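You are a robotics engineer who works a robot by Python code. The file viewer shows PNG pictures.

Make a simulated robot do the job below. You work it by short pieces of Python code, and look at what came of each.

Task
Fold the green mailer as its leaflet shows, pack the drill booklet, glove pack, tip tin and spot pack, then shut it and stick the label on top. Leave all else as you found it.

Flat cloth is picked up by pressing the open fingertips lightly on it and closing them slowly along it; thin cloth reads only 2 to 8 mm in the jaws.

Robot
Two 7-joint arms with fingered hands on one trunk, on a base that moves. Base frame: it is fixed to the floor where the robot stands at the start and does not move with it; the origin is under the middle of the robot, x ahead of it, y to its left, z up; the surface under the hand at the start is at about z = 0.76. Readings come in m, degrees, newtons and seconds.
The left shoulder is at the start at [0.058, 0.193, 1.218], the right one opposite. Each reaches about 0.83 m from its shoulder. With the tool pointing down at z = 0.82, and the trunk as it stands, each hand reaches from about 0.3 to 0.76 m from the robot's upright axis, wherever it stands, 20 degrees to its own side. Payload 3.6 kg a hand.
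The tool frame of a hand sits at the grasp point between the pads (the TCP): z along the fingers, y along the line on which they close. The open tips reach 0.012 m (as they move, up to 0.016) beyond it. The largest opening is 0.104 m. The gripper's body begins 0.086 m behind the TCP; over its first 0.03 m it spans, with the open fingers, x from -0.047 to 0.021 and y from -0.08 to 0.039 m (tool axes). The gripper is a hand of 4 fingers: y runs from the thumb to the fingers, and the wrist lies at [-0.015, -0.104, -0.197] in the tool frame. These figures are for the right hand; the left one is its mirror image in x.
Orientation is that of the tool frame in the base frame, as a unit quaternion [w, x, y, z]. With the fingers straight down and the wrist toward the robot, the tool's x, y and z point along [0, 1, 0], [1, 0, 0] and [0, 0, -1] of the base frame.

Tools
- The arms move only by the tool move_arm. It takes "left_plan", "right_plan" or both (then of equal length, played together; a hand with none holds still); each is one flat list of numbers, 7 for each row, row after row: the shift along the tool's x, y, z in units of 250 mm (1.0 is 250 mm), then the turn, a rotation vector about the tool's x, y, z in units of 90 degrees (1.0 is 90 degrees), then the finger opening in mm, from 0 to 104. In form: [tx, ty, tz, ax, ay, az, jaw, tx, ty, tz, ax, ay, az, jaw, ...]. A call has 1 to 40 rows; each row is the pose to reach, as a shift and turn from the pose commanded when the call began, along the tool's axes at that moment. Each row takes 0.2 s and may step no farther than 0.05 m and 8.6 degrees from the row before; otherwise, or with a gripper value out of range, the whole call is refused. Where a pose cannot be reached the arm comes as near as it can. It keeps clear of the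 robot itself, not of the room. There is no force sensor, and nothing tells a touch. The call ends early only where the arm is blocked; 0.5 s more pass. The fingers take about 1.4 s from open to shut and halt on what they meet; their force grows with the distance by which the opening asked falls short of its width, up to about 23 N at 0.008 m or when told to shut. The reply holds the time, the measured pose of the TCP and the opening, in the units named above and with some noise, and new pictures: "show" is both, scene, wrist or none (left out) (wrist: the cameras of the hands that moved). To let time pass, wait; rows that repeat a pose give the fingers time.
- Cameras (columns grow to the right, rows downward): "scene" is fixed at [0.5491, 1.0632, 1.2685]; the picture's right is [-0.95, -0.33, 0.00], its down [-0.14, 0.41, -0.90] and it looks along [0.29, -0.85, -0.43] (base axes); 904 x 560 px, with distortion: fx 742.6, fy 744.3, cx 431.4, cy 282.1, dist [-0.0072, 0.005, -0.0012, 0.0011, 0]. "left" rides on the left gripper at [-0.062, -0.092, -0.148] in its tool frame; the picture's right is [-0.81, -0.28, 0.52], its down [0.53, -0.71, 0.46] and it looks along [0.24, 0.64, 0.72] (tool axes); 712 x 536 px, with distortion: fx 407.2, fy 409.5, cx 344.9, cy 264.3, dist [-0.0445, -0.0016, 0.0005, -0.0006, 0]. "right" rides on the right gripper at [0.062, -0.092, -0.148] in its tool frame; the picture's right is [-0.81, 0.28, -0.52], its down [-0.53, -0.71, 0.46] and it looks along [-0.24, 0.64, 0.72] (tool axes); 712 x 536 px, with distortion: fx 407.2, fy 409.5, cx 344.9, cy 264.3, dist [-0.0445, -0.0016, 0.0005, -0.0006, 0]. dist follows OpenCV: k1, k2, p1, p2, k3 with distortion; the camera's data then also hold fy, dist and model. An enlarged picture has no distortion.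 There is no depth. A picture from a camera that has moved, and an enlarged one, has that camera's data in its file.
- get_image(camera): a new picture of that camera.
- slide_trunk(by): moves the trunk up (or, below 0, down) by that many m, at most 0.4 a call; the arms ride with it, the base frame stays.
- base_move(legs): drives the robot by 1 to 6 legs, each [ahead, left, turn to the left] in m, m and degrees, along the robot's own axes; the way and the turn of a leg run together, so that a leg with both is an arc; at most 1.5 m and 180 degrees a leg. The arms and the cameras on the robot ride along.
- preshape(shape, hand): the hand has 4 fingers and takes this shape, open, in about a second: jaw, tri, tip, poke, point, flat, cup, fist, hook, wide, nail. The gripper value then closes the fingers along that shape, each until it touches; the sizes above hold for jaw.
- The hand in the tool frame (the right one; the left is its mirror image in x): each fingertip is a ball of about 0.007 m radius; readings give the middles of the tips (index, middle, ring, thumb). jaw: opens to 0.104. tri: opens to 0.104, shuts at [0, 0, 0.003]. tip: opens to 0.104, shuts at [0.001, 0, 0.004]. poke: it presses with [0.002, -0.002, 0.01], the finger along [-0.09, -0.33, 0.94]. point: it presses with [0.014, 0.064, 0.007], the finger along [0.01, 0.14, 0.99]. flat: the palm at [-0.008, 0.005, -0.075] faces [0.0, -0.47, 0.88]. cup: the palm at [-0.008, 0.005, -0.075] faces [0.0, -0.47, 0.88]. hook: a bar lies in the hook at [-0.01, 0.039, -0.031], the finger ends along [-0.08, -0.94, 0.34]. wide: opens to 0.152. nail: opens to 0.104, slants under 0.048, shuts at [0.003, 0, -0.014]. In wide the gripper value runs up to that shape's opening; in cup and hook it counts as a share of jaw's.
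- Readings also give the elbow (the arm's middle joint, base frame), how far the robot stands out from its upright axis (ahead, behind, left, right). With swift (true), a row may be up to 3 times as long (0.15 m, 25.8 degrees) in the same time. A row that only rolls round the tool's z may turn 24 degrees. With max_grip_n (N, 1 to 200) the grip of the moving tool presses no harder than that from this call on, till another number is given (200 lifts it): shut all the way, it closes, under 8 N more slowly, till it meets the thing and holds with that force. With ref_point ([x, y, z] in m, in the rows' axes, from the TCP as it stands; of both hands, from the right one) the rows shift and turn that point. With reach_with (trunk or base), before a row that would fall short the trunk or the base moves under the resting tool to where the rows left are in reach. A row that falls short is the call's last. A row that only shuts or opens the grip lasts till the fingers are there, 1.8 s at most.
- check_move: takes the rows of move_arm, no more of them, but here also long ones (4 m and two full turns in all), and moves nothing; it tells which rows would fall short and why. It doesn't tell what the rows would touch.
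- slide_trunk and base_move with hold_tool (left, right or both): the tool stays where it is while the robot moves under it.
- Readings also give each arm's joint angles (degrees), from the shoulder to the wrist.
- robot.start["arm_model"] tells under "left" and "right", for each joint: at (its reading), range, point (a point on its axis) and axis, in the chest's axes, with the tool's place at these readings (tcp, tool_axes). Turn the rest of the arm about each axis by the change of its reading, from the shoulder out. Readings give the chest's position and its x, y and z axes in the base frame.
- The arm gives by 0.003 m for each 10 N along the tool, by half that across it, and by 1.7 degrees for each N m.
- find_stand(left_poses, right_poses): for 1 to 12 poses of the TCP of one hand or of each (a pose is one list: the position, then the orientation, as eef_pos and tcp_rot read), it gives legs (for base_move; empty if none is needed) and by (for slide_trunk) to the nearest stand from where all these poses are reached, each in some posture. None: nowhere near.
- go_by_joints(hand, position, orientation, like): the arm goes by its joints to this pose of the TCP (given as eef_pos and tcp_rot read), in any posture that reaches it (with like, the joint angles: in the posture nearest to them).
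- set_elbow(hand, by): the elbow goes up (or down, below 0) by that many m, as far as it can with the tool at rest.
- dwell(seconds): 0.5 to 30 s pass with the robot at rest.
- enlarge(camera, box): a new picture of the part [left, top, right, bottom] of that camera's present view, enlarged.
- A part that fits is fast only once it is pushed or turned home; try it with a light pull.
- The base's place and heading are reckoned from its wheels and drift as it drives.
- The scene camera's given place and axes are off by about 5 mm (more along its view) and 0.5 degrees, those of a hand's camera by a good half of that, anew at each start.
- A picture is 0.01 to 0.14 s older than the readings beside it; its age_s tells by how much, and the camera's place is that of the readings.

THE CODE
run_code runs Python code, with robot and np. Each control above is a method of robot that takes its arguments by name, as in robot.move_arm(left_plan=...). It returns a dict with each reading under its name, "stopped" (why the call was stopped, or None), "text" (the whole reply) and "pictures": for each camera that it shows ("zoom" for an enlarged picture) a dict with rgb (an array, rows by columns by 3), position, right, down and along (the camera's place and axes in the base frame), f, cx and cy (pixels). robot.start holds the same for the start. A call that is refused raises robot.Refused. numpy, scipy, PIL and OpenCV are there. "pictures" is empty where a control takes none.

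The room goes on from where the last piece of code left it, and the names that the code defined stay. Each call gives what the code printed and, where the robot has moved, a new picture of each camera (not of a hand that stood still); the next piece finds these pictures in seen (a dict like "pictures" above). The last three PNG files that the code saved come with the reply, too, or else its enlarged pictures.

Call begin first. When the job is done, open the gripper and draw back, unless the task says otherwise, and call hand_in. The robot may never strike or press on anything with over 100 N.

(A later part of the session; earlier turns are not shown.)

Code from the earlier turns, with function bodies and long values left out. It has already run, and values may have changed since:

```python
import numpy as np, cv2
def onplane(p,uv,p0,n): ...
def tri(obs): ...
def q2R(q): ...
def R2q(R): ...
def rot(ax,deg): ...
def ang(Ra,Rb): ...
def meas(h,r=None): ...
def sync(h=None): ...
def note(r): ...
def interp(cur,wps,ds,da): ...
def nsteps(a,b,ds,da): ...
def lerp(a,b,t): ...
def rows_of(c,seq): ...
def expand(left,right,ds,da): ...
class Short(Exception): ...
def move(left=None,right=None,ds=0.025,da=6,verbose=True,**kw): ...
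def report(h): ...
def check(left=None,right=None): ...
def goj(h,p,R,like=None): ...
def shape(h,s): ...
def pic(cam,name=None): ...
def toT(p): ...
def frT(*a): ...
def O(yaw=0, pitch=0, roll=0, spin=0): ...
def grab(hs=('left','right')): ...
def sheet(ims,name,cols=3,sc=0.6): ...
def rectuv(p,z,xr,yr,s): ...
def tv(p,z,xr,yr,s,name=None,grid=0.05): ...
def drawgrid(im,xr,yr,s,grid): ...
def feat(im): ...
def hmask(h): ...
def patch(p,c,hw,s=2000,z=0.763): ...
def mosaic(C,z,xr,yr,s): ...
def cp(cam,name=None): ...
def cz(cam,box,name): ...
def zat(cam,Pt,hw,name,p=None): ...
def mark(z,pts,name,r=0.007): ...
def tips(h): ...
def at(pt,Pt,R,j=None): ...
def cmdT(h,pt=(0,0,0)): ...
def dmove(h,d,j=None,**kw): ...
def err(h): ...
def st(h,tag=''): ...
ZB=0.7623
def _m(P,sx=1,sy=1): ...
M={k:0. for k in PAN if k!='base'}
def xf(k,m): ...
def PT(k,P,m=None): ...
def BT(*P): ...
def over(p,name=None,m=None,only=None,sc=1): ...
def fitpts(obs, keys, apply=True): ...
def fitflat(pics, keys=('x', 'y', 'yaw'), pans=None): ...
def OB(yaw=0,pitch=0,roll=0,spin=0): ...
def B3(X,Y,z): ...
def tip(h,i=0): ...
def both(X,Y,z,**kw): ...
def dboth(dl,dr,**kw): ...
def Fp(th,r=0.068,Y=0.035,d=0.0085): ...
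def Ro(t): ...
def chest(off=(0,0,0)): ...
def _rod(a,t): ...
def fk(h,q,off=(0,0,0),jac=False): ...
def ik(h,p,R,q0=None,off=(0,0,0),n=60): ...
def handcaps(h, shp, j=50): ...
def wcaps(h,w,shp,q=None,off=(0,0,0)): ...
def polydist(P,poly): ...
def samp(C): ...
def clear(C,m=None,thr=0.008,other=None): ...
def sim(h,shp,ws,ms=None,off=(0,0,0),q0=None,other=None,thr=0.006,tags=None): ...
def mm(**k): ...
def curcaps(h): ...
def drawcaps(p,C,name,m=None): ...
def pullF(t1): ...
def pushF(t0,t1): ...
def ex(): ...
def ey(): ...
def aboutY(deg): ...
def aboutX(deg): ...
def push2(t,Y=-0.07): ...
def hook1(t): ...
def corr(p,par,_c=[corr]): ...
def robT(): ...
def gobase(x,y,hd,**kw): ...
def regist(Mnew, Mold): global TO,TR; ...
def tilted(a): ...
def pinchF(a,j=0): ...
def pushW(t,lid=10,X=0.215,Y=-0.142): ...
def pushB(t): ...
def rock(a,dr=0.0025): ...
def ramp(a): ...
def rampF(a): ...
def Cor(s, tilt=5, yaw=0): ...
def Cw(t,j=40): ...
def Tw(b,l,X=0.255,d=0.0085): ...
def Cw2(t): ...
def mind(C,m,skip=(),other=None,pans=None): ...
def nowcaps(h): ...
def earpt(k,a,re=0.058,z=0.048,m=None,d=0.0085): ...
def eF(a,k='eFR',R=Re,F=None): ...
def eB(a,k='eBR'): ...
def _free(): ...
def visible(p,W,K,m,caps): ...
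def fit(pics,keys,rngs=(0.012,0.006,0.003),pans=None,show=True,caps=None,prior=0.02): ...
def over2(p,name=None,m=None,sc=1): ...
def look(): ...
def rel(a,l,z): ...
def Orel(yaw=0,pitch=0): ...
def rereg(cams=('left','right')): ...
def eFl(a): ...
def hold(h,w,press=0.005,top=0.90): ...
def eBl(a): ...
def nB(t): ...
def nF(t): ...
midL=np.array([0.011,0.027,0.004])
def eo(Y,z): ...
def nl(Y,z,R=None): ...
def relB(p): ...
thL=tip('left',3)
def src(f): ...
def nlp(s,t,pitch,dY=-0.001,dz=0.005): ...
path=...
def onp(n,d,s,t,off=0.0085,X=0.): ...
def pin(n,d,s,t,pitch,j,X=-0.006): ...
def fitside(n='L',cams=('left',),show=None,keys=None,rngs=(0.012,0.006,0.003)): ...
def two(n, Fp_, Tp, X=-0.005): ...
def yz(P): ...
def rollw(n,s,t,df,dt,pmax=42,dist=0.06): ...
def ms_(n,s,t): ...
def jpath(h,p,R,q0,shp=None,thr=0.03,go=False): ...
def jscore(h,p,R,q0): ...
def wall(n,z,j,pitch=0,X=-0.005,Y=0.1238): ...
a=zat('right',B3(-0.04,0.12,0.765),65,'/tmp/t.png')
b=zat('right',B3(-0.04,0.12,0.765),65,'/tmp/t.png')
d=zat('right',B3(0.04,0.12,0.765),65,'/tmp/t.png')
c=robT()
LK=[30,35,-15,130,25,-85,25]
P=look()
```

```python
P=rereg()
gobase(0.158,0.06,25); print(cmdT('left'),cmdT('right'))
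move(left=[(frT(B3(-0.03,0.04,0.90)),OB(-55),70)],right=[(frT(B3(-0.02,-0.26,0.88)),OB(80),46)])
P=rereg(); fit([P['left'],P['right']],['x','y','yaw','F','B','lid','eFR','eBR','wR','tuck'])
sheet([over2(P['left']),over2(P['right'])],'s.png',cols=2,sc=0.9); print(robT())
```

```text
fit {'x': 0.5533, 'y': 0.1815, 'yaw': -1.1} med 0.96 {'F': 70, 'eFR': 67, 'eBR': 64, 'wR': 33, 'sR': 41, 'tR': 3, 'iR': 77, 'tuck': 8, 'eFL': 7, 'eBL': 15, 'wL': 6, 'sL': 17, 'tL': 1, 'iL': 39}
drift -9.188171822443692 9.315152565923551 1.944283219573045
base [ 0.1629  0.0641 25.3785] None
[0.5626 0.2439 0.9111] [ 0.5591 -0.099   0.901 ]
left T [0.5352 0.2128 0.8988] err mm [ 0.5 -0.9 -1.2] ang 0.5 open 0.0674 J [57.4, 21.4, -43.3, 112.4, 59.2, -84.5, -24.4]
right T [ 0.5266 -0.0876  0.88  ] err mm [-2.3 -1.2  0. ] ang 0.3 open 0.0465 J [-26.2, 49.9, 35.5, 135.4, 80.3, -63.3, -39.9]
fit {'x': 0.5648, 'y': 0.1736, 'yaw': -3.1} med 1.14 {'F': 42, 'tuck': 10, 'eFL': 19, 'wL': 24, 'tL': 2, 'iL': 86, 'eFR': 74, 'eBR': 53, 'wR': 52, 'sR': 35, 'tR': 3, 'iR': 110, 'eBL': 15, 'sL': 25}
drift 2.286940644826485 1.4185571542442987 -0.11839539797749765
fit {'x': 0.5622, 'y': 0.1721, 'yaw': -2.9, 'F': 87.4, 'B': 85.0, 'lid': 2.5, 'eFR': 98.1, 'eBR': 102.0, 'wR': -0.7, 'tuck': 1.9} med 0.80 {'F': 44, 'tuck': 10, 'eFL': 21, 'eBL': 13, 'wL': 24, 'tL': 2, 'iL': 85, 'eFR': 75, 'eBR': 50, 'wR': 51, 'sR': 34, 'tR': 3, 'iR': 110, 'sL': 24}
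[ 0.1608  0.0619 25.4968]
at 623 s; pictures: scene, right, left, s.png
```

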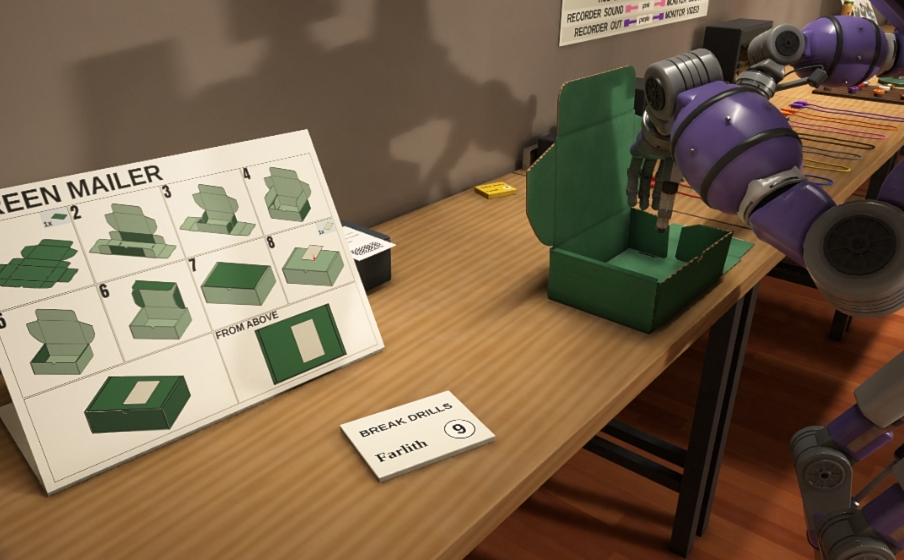

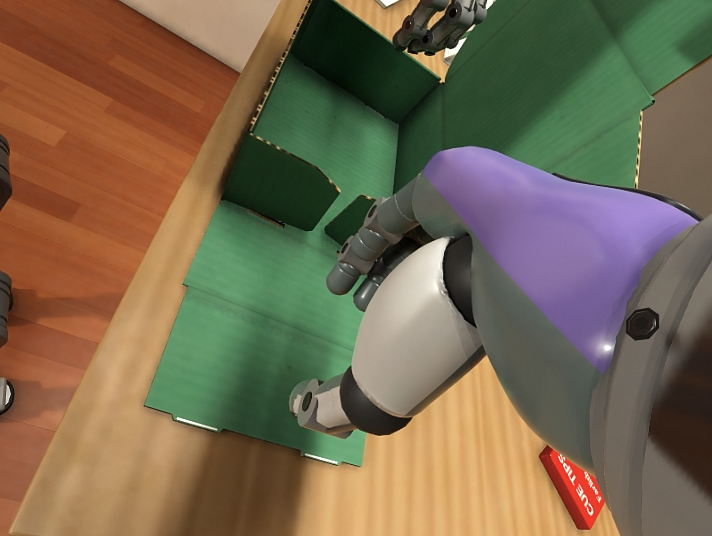

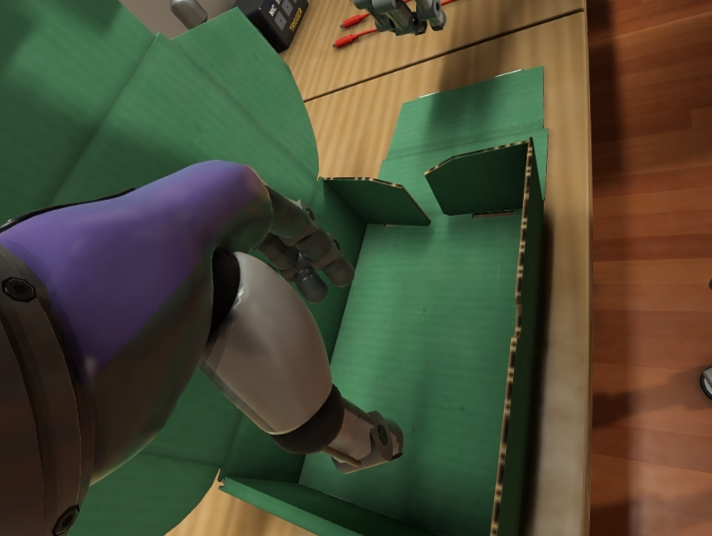

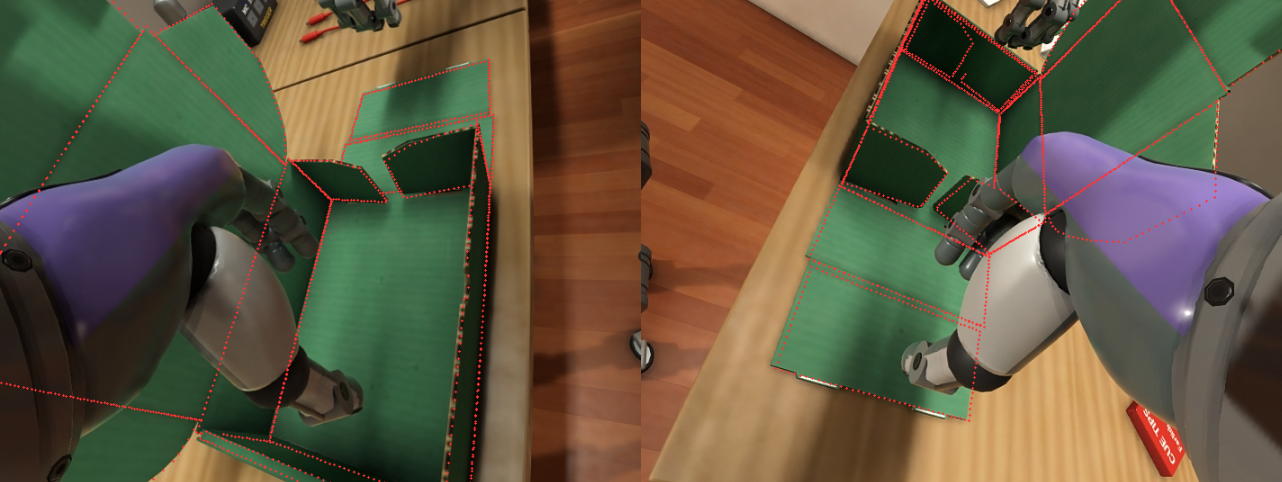

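```python
holdL=(frT(B3(-0.005,0.038,0.7745)),OB(-55),80)
midR=np.array(midL)*[-1,1,1]; print(midR)
def eoR(Y,z): return at(midR,B3(0.001,-Y,z),OB(90,0),40)
sim('left','jaw',[holdL],thr=0.015)
ws=[eoR(0.088,0.87),eoR(0.088,0.812),eoR(0.121,0.812)]
sim('right','jaw',ws,other=wcaps('left',holdL,'jaw'),thr=0.01)
hold('left',holdL,0.0065,top=0.885)
move(right=[eoR(0.16,0.875),ws[0]],verbose=False); sync('right')
move(right=ws[1:2],ds=0.015,verbose=False); move(right=[ws[2]],ds=0.005)
move(right=[eoR(0.10,0.814),eoR(0.10,0.87),eoR(0.20,0.88)],ds=0.015)
P=look(); M.update(eFR=91,eBR=93); fit([P['left'],P['right']],['x','y','yaw','F','B','eFR','eBR'])
sheet([over2(P['left']),over2(P['right'])],'s.png',cols=2,sc=0.9)
```

```text
[-0.011  0.027  0.004]
0 ok [ 51  17 -47  91  55 -69 -40] {'base:f0': 0, 'base:f2': 0, 'base:th': 0, 'base:f1': 0, 'table:f0': 3, 'table:f2': 3, 'table:th': 2, 'table:f1': 3}
0 ok [ 25  58 -19 131  67 -64 -19] {}
1 ok [ 22  54 -23 124  62 -59 -26] {}
2 ok [ 15  60 -18 125  67 -53 -29] {'eFR:f0': -6, 'eFR:f1': 3, 'eBR:f2': -2, 'eBR:f1': 6}
left T [0.5601 0.2093 0.7745] err mm [ 0.9 -0.9  6.5] ang 0.7 open 0.0789 J [51.7, 17.6, -47.9, 91.3, 55.5, -68.0, -40.6]
[0.7712 0.7719 0.7746 0.7708]
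right T [0.5463 0.0255 0.8142] err mm [ 1.5  0.7 -1.8] ang 0.7 open 0.041 J [12.7, 57.3, -14.6, 124.6, 67.2, -55.3, -31.9]
right T [ 0.5427 -0.0543  0.8821] err mm [ 2.  -0.2 -1.9] ang 0.8 open 0.041 J [-17.9, 63.3, 24.2, 131.3, 85.9, -58.5, -42.4]
fit {'x': 0.5594, 'y': 0.171, 'yaw': -3.3, 'F': 88.3, 'B': 84.7, 'eFR': 90.7, 'eBR': 95.0} med 0.70 {'F': 48, 'iL': 49, 'eFR': 59, 'eBR': 39, 'wR': 6, 'sR': 22, 'iR': 61, 'tuck': 7, 'eFL': 11, 'eBL': 2, 'wL': 38, 'sL': 10, 'tL': 1, 'tR': 1}
at 635 s; pictures: scene, right, left, s.png
```

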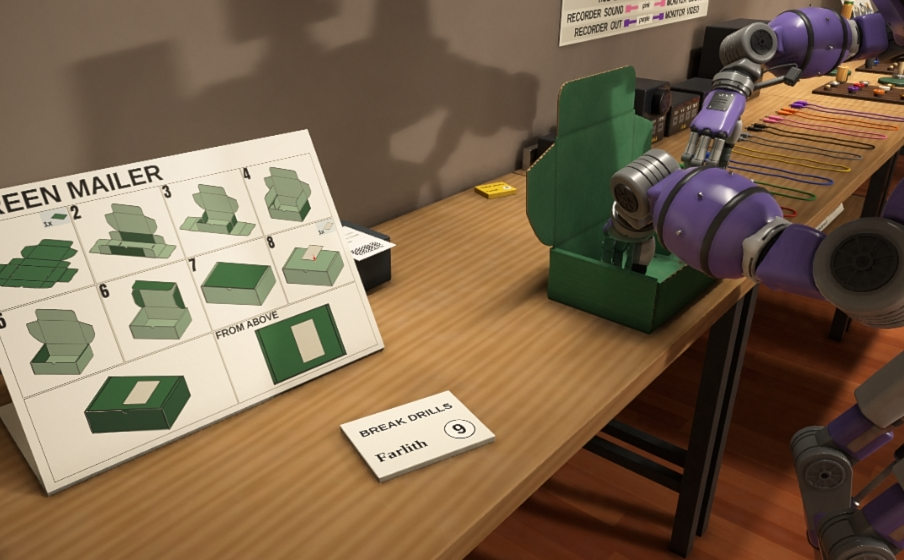

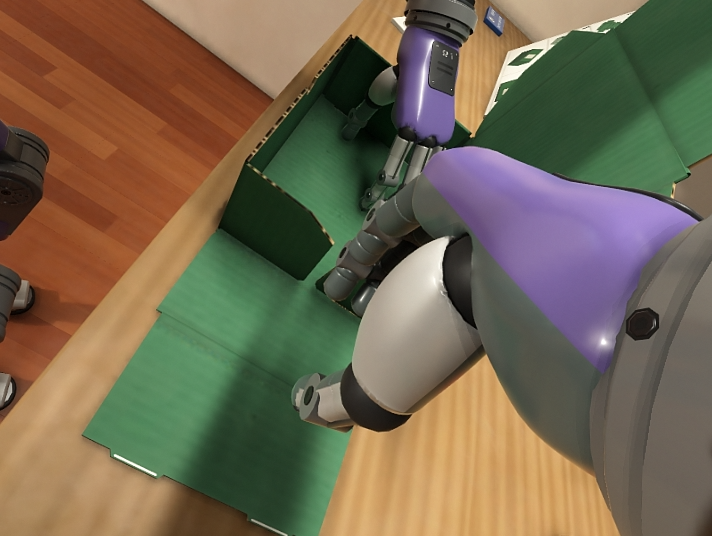

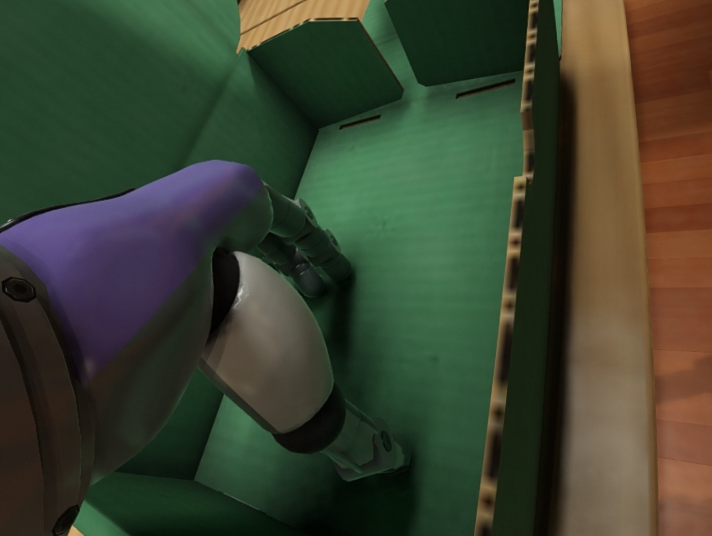

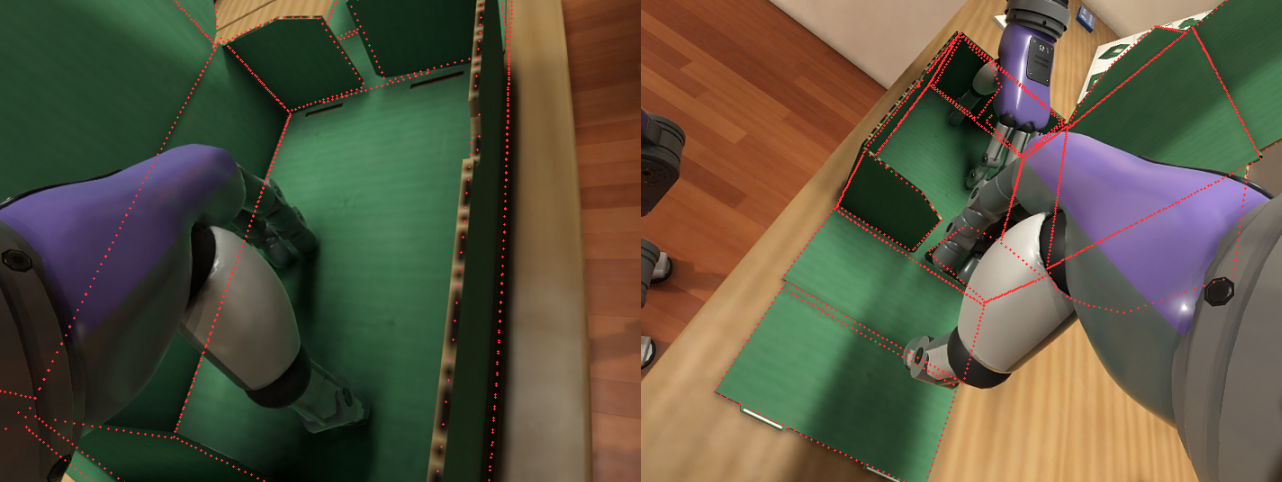

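```python
def eoR(Y,z,X=0.001): return at(midR,B3(X,-Y,z),OB(90,0),40)
move(right=[eoR(0.098,0.87,0.018)],verbose=False); sync('right')
move(right=[eoR(0.098,0.815,0.018)],ds=0.015,verbose=False); move(right=[eoR(0.123,0.815,0.018)],ds=0.005,verbose=False)
move(right=[eoR(0.10,0.815,0.018),eoR(0.10,0.87,0.018),eoR(0.26,0.85)],ds=0.015)
shape('right','nail'); move(right=[(None,None,46)],verbose=False); thR=tip('right',3); print(thR)
P=look(); M.update(eFR=91,eBR=91); fit([P['left'],P['right']],['x','y','yaw','F','B','eFR','eBR'])
sheet([over2(P['left']),over2(P['right'])],'s.png',cols=2,sc=0.9)
thR=np.array(thL)*[-1,1,1]
def nr(Y,z,pitch=8): return at(thR,B3(0,-Y,z),OB(90,pitch),46)
def ms2(n,s,t): return {'s'+n:s,'t'+n:t/2,'i'+n:t/2}
def nrp(s,t,pitch,dY=-0.0018,dz=0.005):
    e=relB(PT('iR',(0,-0.2865),mm(**ms2('R',s,t))))
    return nr(-e[1]+dY,e[2]+ZB+dz,pitch)
sim('right','nail',[nr(0.302,0.7683)]+[nrp(*p) for p in path[:10]],[{}]+[ms2('R',*p[:2]) for p in path[:10]],other=nowcaps('left'),thr=0.02);
```

```text
right T [ 0.5319 -0.1164  0.8531] err mm [-1.  -1.4 -0.9] ang 0.3 open 0.041 J [-32.1, 56.9, 35.3, 126.0, 92.0, -58.4, -58.3]
right nail 0.0983 [[-0.0004, 0.0579, 0.0015], [-0.0086, -0.0031, -0.0423], [-0.0251, -0.007, -0.0501], [0.0005, -0.0577, 0.0018]] None
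[ 0.001  -0.0299 -0.0142]
fit {'x': 0.5602, 'y': 0.171, 'yaw': -3.2, 'F': 88.0, 'B': 85.2, 'eFR': 91.9, 'eBR': 94.4} med 0.78 {'F': 27, 'iL': 50, 'eFR': 58, 'eBR': 45, 'wR': 15, 'sR': 22, 'iR': 40, 'eFL': 12, 'eBL': 6, 'wL': 25, 'sL': 6, 'tR': 1}
0 ok [-15  56   9 107 100 -48 -79] {'iR:f0': 5, 'iR:th': 7, 'table:f0': 7, 'table:th': -1}
1 ok [-13  56   6 109  98 -46 -75] {'sR:f0': 16, 'tR:f0': 13, 'iR:f0': 7, 'iR:th': -4, 'table:f0': 11, 'table:th': 2}
2 ok [-14  57   7 110  98 -47 -74] {'sR:f0': 20, 'tR:f0': 16, 'iR:f0': 10, 'iR:th': -4, 'table:f0': 16, 'table:th': 8}
3 ok [-15  57   9 112  98 -47 -72] {'iR:f0': 17, 'iR:th': -4, 'table:th': 17}
4 ok [-17  57  12 113 100 -48 -73] {'iR:th': -4}
5 ok [-18  56  15 114 103 -49 -74] {'iR:th': -4}
6 ok [-18  54  17 115 105 -51 -75] {'iR:th': -4}
7 ok [-17  53  18 116 107 -52 -75] {'iR:th': -4}
8 ok [-15  51  18 117 108 -52 -75] {'iR:th': -4}
9 ok [-13  50  17 117 109 -52 -76] {'iR:th': -4}
10 ok [-11  51  15 119 107 -50 -72] {'iR:th': -4}
at 646 s; pictures: scene, right, s.png
```

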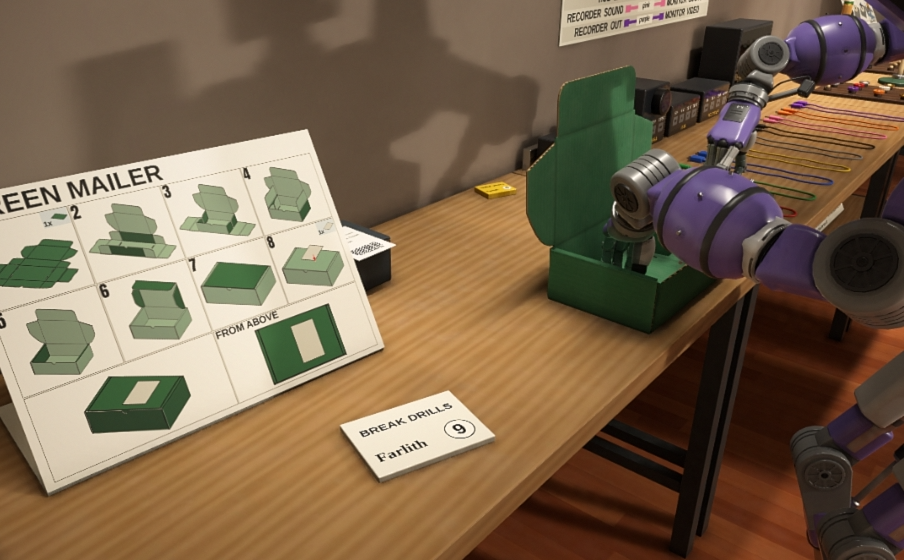

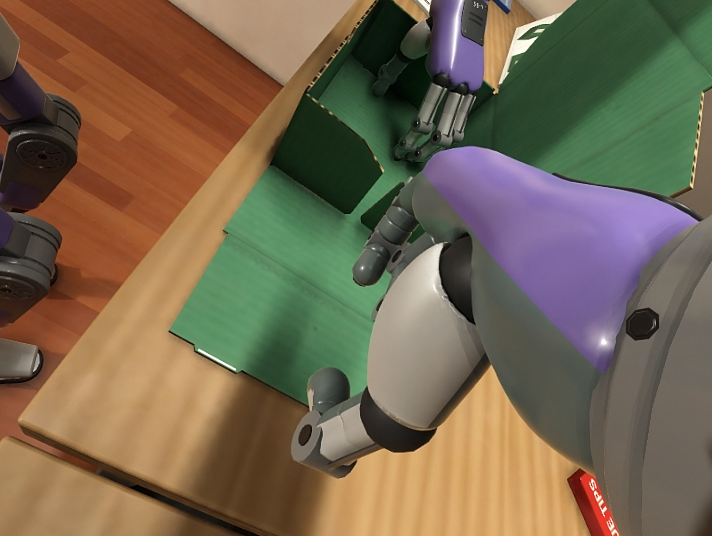

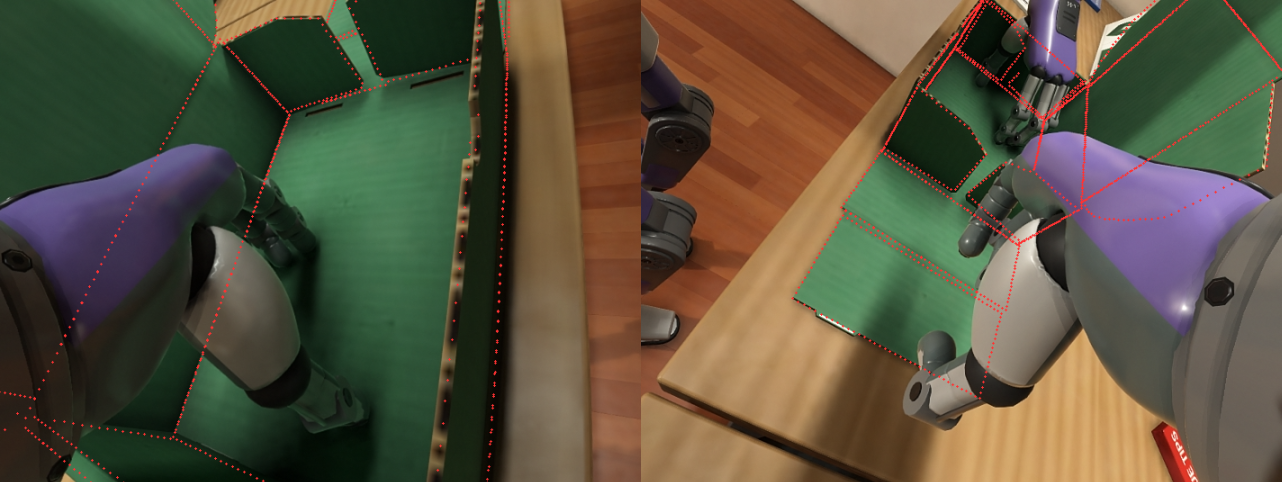

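```python
move(right=[nr(0.303,0.785)],verbose=False); sync('right')
fit([cp('right')],['y'],pans=['iR','sR'],rngs=(0.004,0.003))
move(right=[nr(0.302,0.7680)],ds=0.003,verbose=False); st('right')
move(right=[nr(0.292,0.7680),nr(0.285,0.7680)],ds=0.002,verbose=False); st('right'); print(relB(toT(tips('right'))))
ims=[cp('right')]
for p in path[:3]:
    move(right=[nrp(*p)],ds=0.002,da=1,verbose=False); st('right',p); ims.append(cp('right'))
sheet(ims,'s.png',cols=2,sc=0.8)
```

```text
fit {'y': 0.1704} med 0.83 {'sR': 15, 'iR': 30}
 right err [-1.5  0.3 -0.2] idx [ 0.5452 -0.0714  0.7754] thumb [ 0.5419 -0.13    0.7676] f [0.0011, 0.0293, -0.0142] [0.001, -0.0299, -0.0142]
 right err [ 0.1 -3.3 -0.9] idx [ 0.5476 -0.0579  0.7746] thumb [ 0.5444 -0.1178  0.7668] f [0.0011, 0.0293, -0.0142] [0.0009, -0.0312, -0.014]
[[ 0.0003 -0.2286  0.0123]
 [ 0.0108 -0.2658  0.0412]
 [ 0.0269 -0.2699  0.0487]
 [ 0.0004 -0.2886  0.0045]]
(0.5, 2, 8) right err [ 0.1 -2.1 -2.1] idx [ 0.5477 -0.0563  0.7769] thumb [ 0.5447 -0.1153  0.7699] f [0.0011, 0.0293, -0.0142] [0.0007, -0.0302, -0.0148]
(1, 5, 8) right err [ 1.2 -4.3 -1.1] idx [ 0.5488 -0.0582  0.7834] thumb [ 0.5458 -0.1172  0.7764] f [0.0011, 0.0293, -0.0142] [0.0007, -0.0302, -0.0148]
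(2, 10, 8) right err [-0.  -2.8 -1.5] idx [ 0.5477 -0.0554  0.7926] thumb [ 0.5444 -0.1149  0.7851] f [0.0011, 0.0293, -0.0142] [0.0008, -0.0308, -0.0144]
at 654 s; pictures: scene, right, s.png
```

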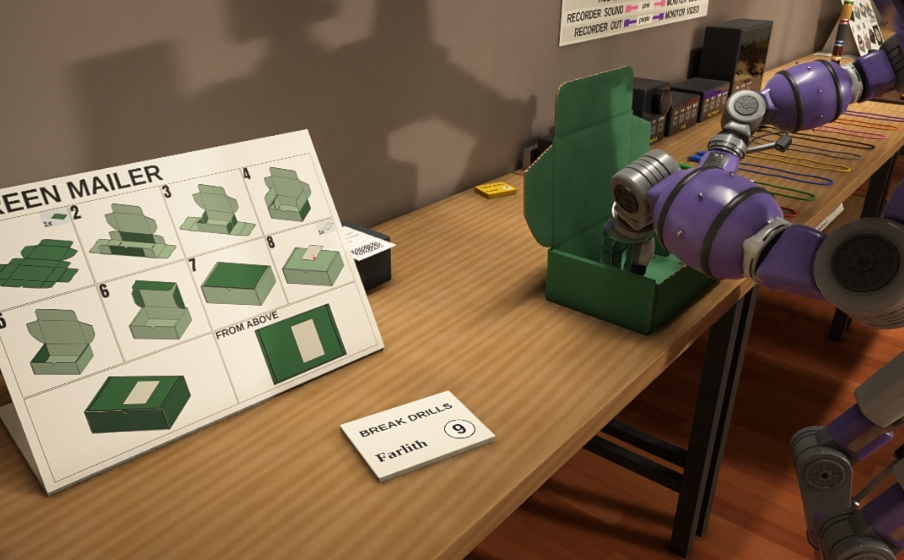

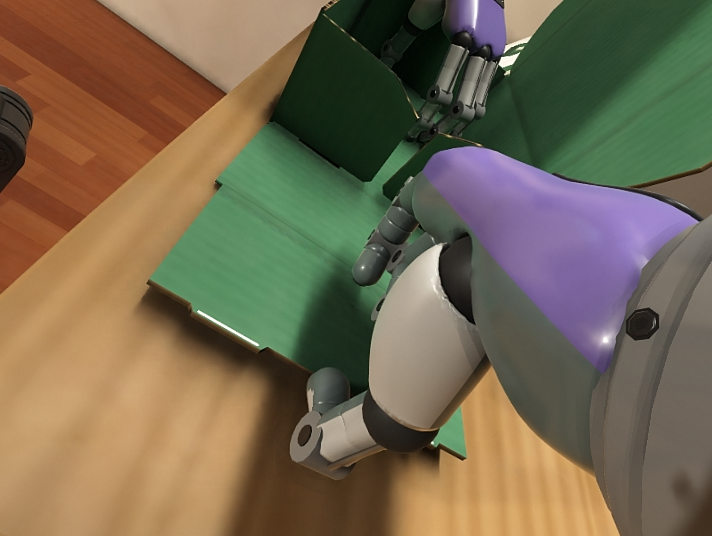

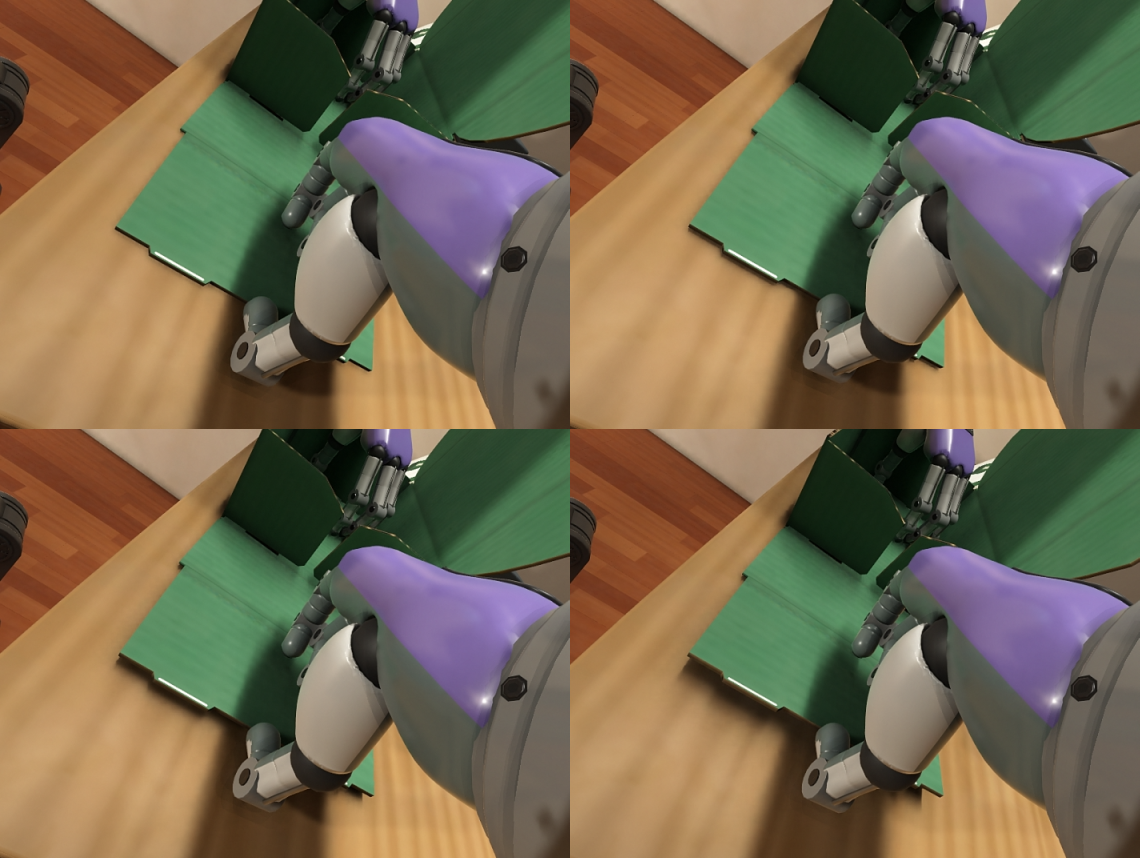

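```python
M.update(ms2('R',2,10)); fit([cp('right'),cp('left')],['x','y','yaw','sR','iR'],rngs=(0.006,0.003))
ims=[]
for p in path[3:8]:
    move(right=[nrp(*p,dY=-0.001)],ds=0.003,da=1,verbose=False); st('right',p)
    if p[1] in (25,55): ims.append(cp('right'))
for p,dz in [((9,65,25),0.003),((10,75,27),0.0),((10,82,27),-0.004),((10,88,27),-0.008),((12,94,27),-0.009)]:
    move(right=[nrp(*p,dY=0.0,dz=dz)],ds=0.003,da=1,verbose=False); st('right',p)
    if p[1] in (75,94): ims.append(cp('right'))
sheet(ims,'s.png',cols=2,sc=0.8)
```

```text
fit {'x': 0.5619, 'y': 0.1765, 'yaw': -3.4, 'sR': 5.9, 'iR': -4.3} med 0.84 {'F': 33, 'eFL': 12, 'eBL': 7, 'wL': 19, 'sL': 7, 'iL': 32, 'eFR': 60, 'eBR': 46, 'sR': 21, 'tR': 1, 'iR': 38, 'wR': 5}
(4, 16, 10) right err [-0.3  0.5 -1.4] idx [ 0.5486 -0.044   0.8085] thumb [ 0.5463 -0.1025  0.7997] f [0.0011, 0.0293, -0.0142] [-0.0002, -0.0299, -0.0155]
(5, 25, 13) right err [ 0.3  2.  -0.4] idx [ 0.5497 -0.0372  0.8264] thumb [ 0.5473 -0.0952  0.8132] f [0.0011, 0.0293, -0.0142] [0.0, -0.0303, -0.0139]
(6, 35, 16) right err [-0.8  1.7 -0.6] idx [ 0.5491 -0.0294  0.8432] thumb [ 0.5468 -0.0867  0.8268] f [0.0011, 0.0293, -0.0142] [0.0, -0.0303, -0.0139]
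(7, 45, 19) right err [-1.  -0.3  0.5] idx [ 0.5495 -0.0213  0.8592] thumb [ 0.5472 -0.0776  0.8399] f [0.0011, 0.0293, -0.0142] [0.0, -0.0303, -0.0139]
(8, 55, 22) right err [-0.1 -0.4  0.3] idx [ 0.5508 -0.0096  0.8717] thumb [ 0.5487 -0.0648  0.8494] f [0.0011, 0.0293, -0.0142] [0.0, -0.0303, -0.0139]
(9, 65, 25) right err [-0.1 -0.  -0.9] idx [0.5516 0.0026 0.8786] thumb [ 0.5495 -0.0513  0.8532] f [0.0011, 0.0293, -0.0142] [0.0, -0.0303, -0.0139]
(10, 75, 27) right err [ 0.1  0.4 -0.5] idx [0.5528 0.0173 0.8823] thumb [ 0.5505 -0.0358  0.8553] f [0.0011, 0.0293, -0.0142] [0.0, -0.0303, -0.0139]
(10, 82, 27) right err [-1.   0.5 -1.3] idx [0.5523 0.0269 0.8779] thumb [ 0.5501 -0.0262  0.8509] f [0.0011, 0.0293, -0.0142] [0.0, -0.0303, -0.0139]
(10, 88, 27) right err [-0.1  0.8 -0.8] idx [0.5536 0.0354 0.8739] thumb [ 0.5515 -0.0176  0.8469] f [0.0011, 0.0293, -0.0142] [0.0, -0.0303, -0.0139]
(12, 94, 27) right err [-0.1  0.2 -1.4] idx [0.5543 0.0462 0.873 ] thumb [ 0.5521 -0.0069  0.846 ] f [0.0011, 0.0293, -0.0142] [0.0, -0.0303, -0.0139]
at 669 s; pictures: scene, right, s.png
```

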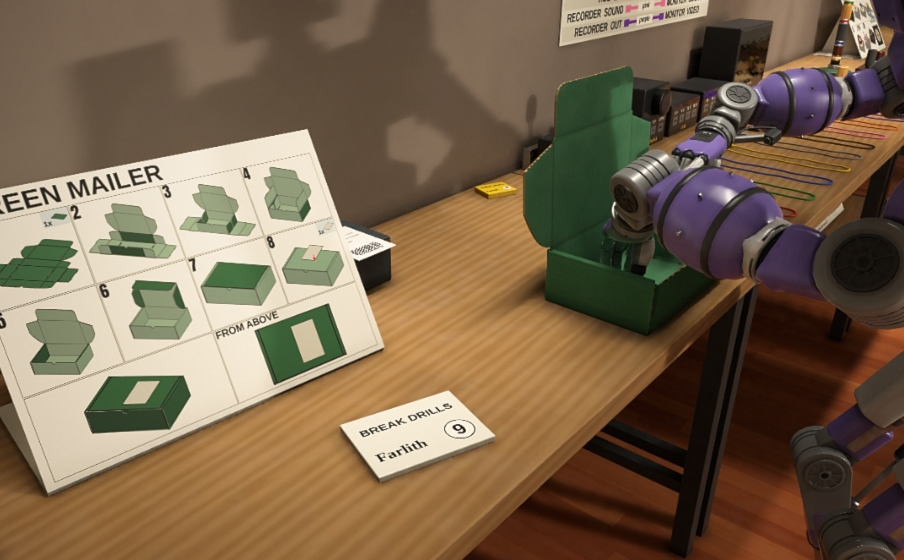

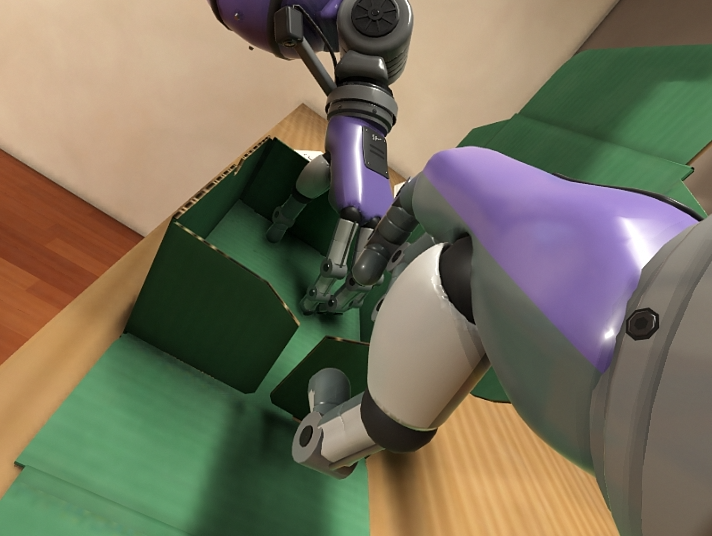

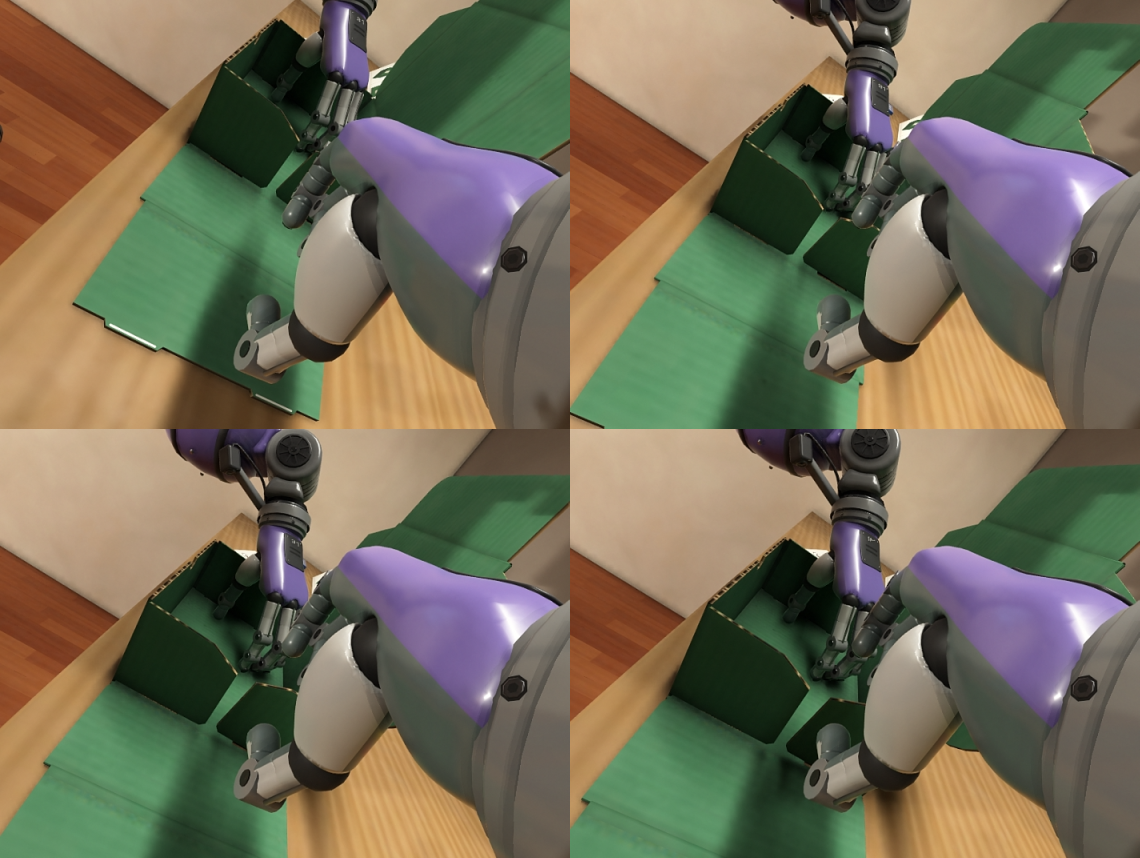

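```python
M.update(ms2('R',0,0))
move(right=[nr(0.28,0.84,10),nr(0.303,0.785)],verbose=False); sync('right')
fit([cp('right'),cp('left')],['x','y','yaw'],rngs=(0.008,0.004,0.003)); fit([cp('right')],['y'],pans=['iR','sR'],rngs=(0.004,0.003))
print(np.round(err('left'),1))
move(right=[nr(0.302,0.7680)],ds=0.003,verbose=False); st('right')
move(right=[nr(0.292,0.7680),nr(0.2872,0.7680)],ds=0.002,verbose=False); st('right'); print(relB(toT(tips('right')))[3])
ims=[cp('right')]
def edgez():
    m0=dict(M); fit([cp('right')],['y','sR','iR'],pans=['iR','sR','eFR','F'],rngs=(0.006,0.003),show=False); e=relB(PT('iR',(0,-0.2865))); print('   box y %.4f s %.1f t %.1f edge'%(M['y'],M['sR'],M['tR']+M['iR']),np.round(e,4),'thumb',np.round(relB(toT(tips('right')))[3],4),np.round(err('right'),1)); M['y']=m0['y']
for Y,z,s,t in [(0.287,0.773,1,1),(0.2865,0.780,3,2),(0.286,0.788,5,5)]:
    move(right=[nr(Y,z)],ds=0.002,da=1,verbose=False); M.update(ms2('R',s,t)); edgez(); ims.append(cp('right'))
sheet(ims,'s.png',cols=2,sc=0.8)
```

```text
fit {'x': 0.5621, 'y': 0.1771, 'yaw': -3.5} med 0.74 {'F': 29, 'eFL': 1, 'eBL': 6, 'wL': 19, 'sL': 7, 'iL': 26, 'eFR': 60, 'eBR': 51, 'wR': 13, 'sR': 15, 'tR': 1, 'iR': 38}
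fit {'y': 0.1749} med 0.35 {'sR': 15, 'iR': 32}
[0.9 0.7 4.7]
 right err [-1.7  1.1 -0. ] idx [ 0.5456 -0.0661  0.7759] thumb [ 0.543  -0.1251  0.7672] f [0.0011, 0.0293, -0.0142] [0.0, -0.0303, -0.0139]
 right err [ 0.  -2.3  1. ] idx [ 0.5482 -0.0548  0.7769] thumb [ 0.5448 -0.1156  0.7679] f [0.0011, 0.0293, -0.0142] [0.0007, -0.0323, -0.0138]
[ 0.0006 -0.291   0.0056]
   box y 0.1789 s 6.5 t -11.5 edge [-0.     -0.2857  0.0029] thumb [-0.0003 -0.2933  0.0104] [-1.5 -1.7  1. ]
   box y 0.1803 s 9.7 t -12.5 edge [-0.     -0.2852  0.0105] thumb [-0.0014 -0.2942  0.0182] [-1.5 -2.8  0.2]
   box y 0.1813 s 13.2 t -15.2 edge [-0.     -0.2842  0.0169] thumb [-0.0011 -0.2928  0.0274] [-1.1 -1.   1.4]
at 678 s; pictures: scene, right, s.png
```

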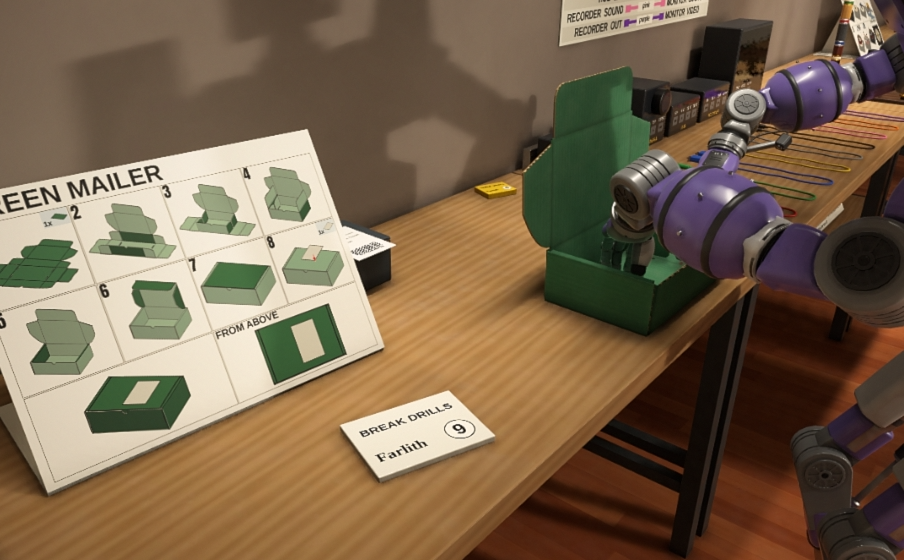

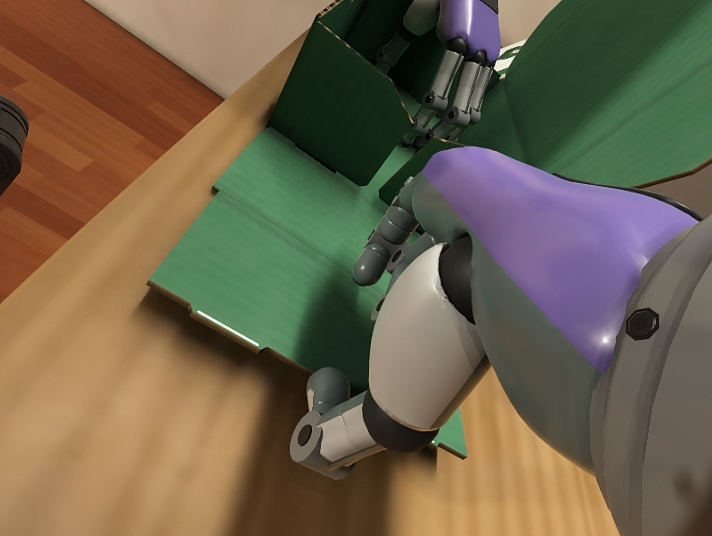

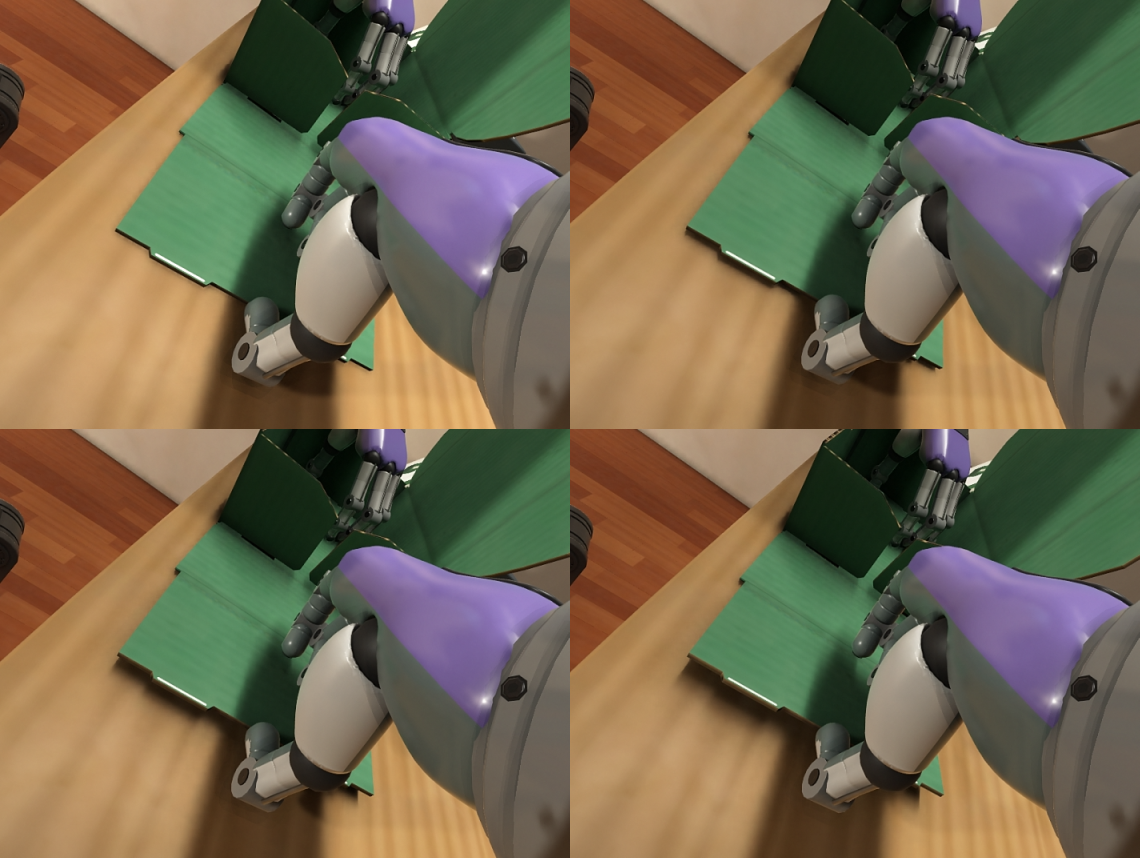

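```python
ims=[]
def tipcorner():
    # image position of the flap's near corner, found by colour in the right camera
    p=cp('right'); g=feat(p['rgb'])>0.05; g[:200]=0; g[:,330:]=0; g=cv2.morphologyEx(g.astype(np.uint8),cv2.MORPH_OPEN,np.ones((3,3))); v,u=np.nonzero(g); i=u.argmin(); return p,(int(u[i]),int(v[i]))
for Y,z,pt in [(0.2845,0.793,8),(0.283,0.798,9),(0.281,0.803,10),(0.2785,0.808,11),(0.2755,0.813,12),(0.272,0.819,14)]:
    move(right=[nr(Y,z,pt)],ds=0.002,da=1,verbose=False); p,c=tipcorner(); print(z,c,np.round(err('right'),1),relB(toT(tips('right')))[3]); ims.append(p)
    if c[1]>305 or c[0]<125: break
sheet(ims,'s.png',cols=3,sc=0.6)
```

```text
0.793 (151, 279) [-1.3 -1.6  0.6] [-0.0008 -0.2866  0.032 ]
0.798 (151, 278) [-1.7 -1.6  1.3] [-0.0012 -0.2852  0.038 ]
0.803 (152, 275) [-1.6 -1.2  1. ] [-0.0023 -0.2813  0.0426]
0.808 (153, 277) [ 0.3 -1.1  0.5] [ 0.0013 -0.2797  0.0473]
0.813 (150, 279) [-0.8 -0.9  0.4] [ 0.0001 -0.2766  0.0522]
0.819 (153, 276) [ 0.6 -1.4  1.7] [ 0.0015 -0.2729  0.0585]
at 685 s; pictures: scene, right, s.png
```

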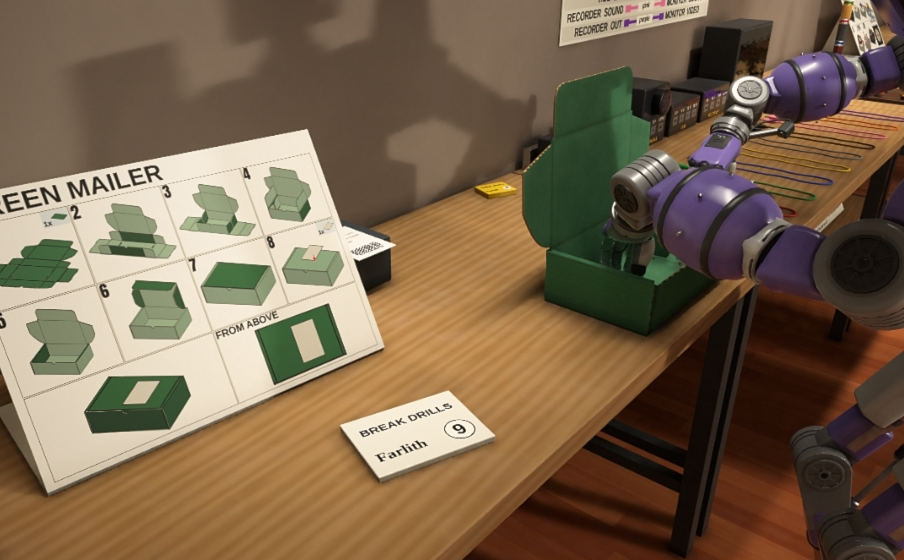

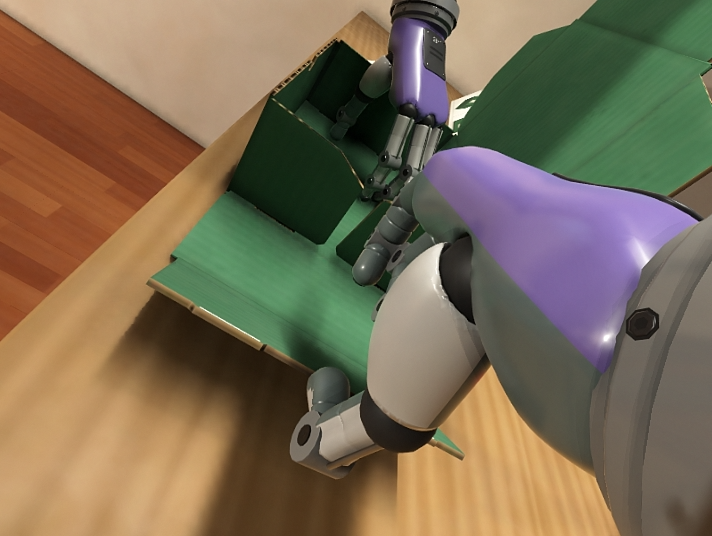

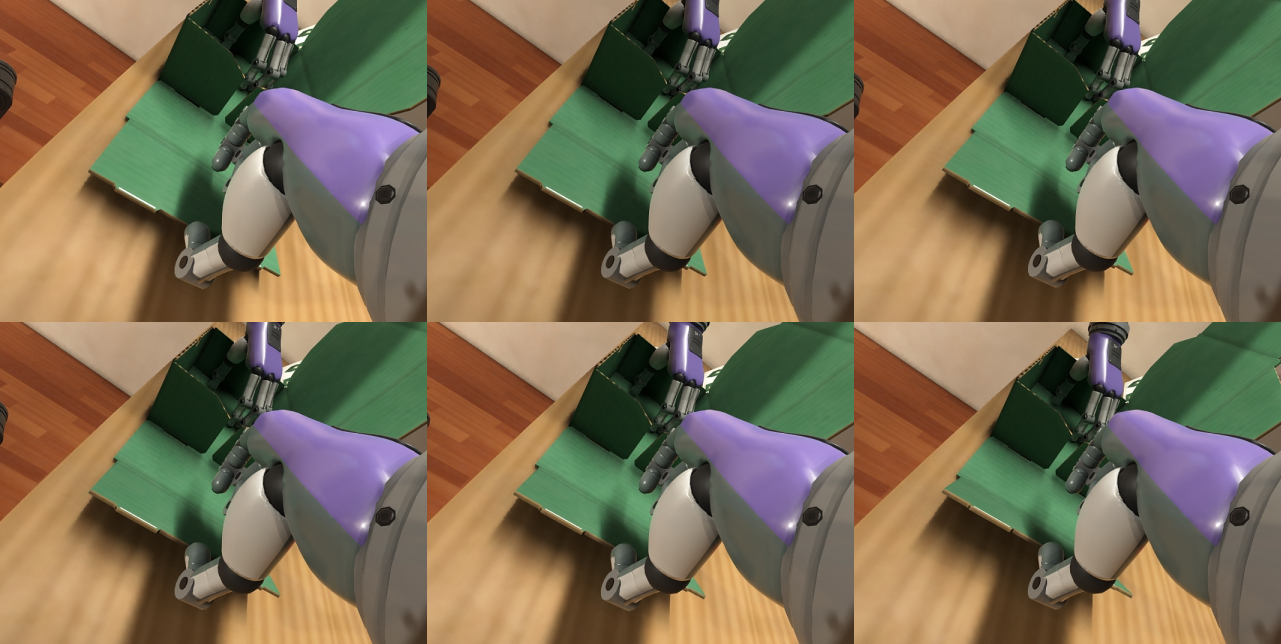

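```python
ims=[]
for p in path[5:8]:
    move(right=[nrp(*p,dY=-0.001)],ds=0.003,da=1,verbose=False); print(p,np.round(err('right'),1))
    if p[1] in (35,55): ims.append(cp('right'))
for p,dz in [((9,65,25),0.003),((10,75,27),0.0),((10,82,27),-0.004),((10,88,27),-0.008),((12,94,27),-0.009)]:
    move(right=[nrp(*p,dY=0.0,dz=dz)],ds=0.003,da=1,verbose=False); print(p,np.round(err('right'),1))
    if p[1] in (75,94): ims.append(cp('right'))
sheet(ims,'s.png',cols=2,sc=0.7)
```

```text
(6, 35, 16) [-0.2  0.3  0.6]
(7, 45, 19) [-1.4  0.2  0.3]
(8, 55, 22) [-0.3 -0.2  1.4]
(9, 65, 25) [-0.9  0.2  1.2]
(10, 75, 27) [-1.2  0.1  0.8]
(10, 82, 27) [0.  1.2 1.6]
(10, 88, 27) [-1.6  1.   0.8]
(12, 94, 27) [-0.3  0.6  0.5]
at 696 s; pictures: scene, right, s.png
```

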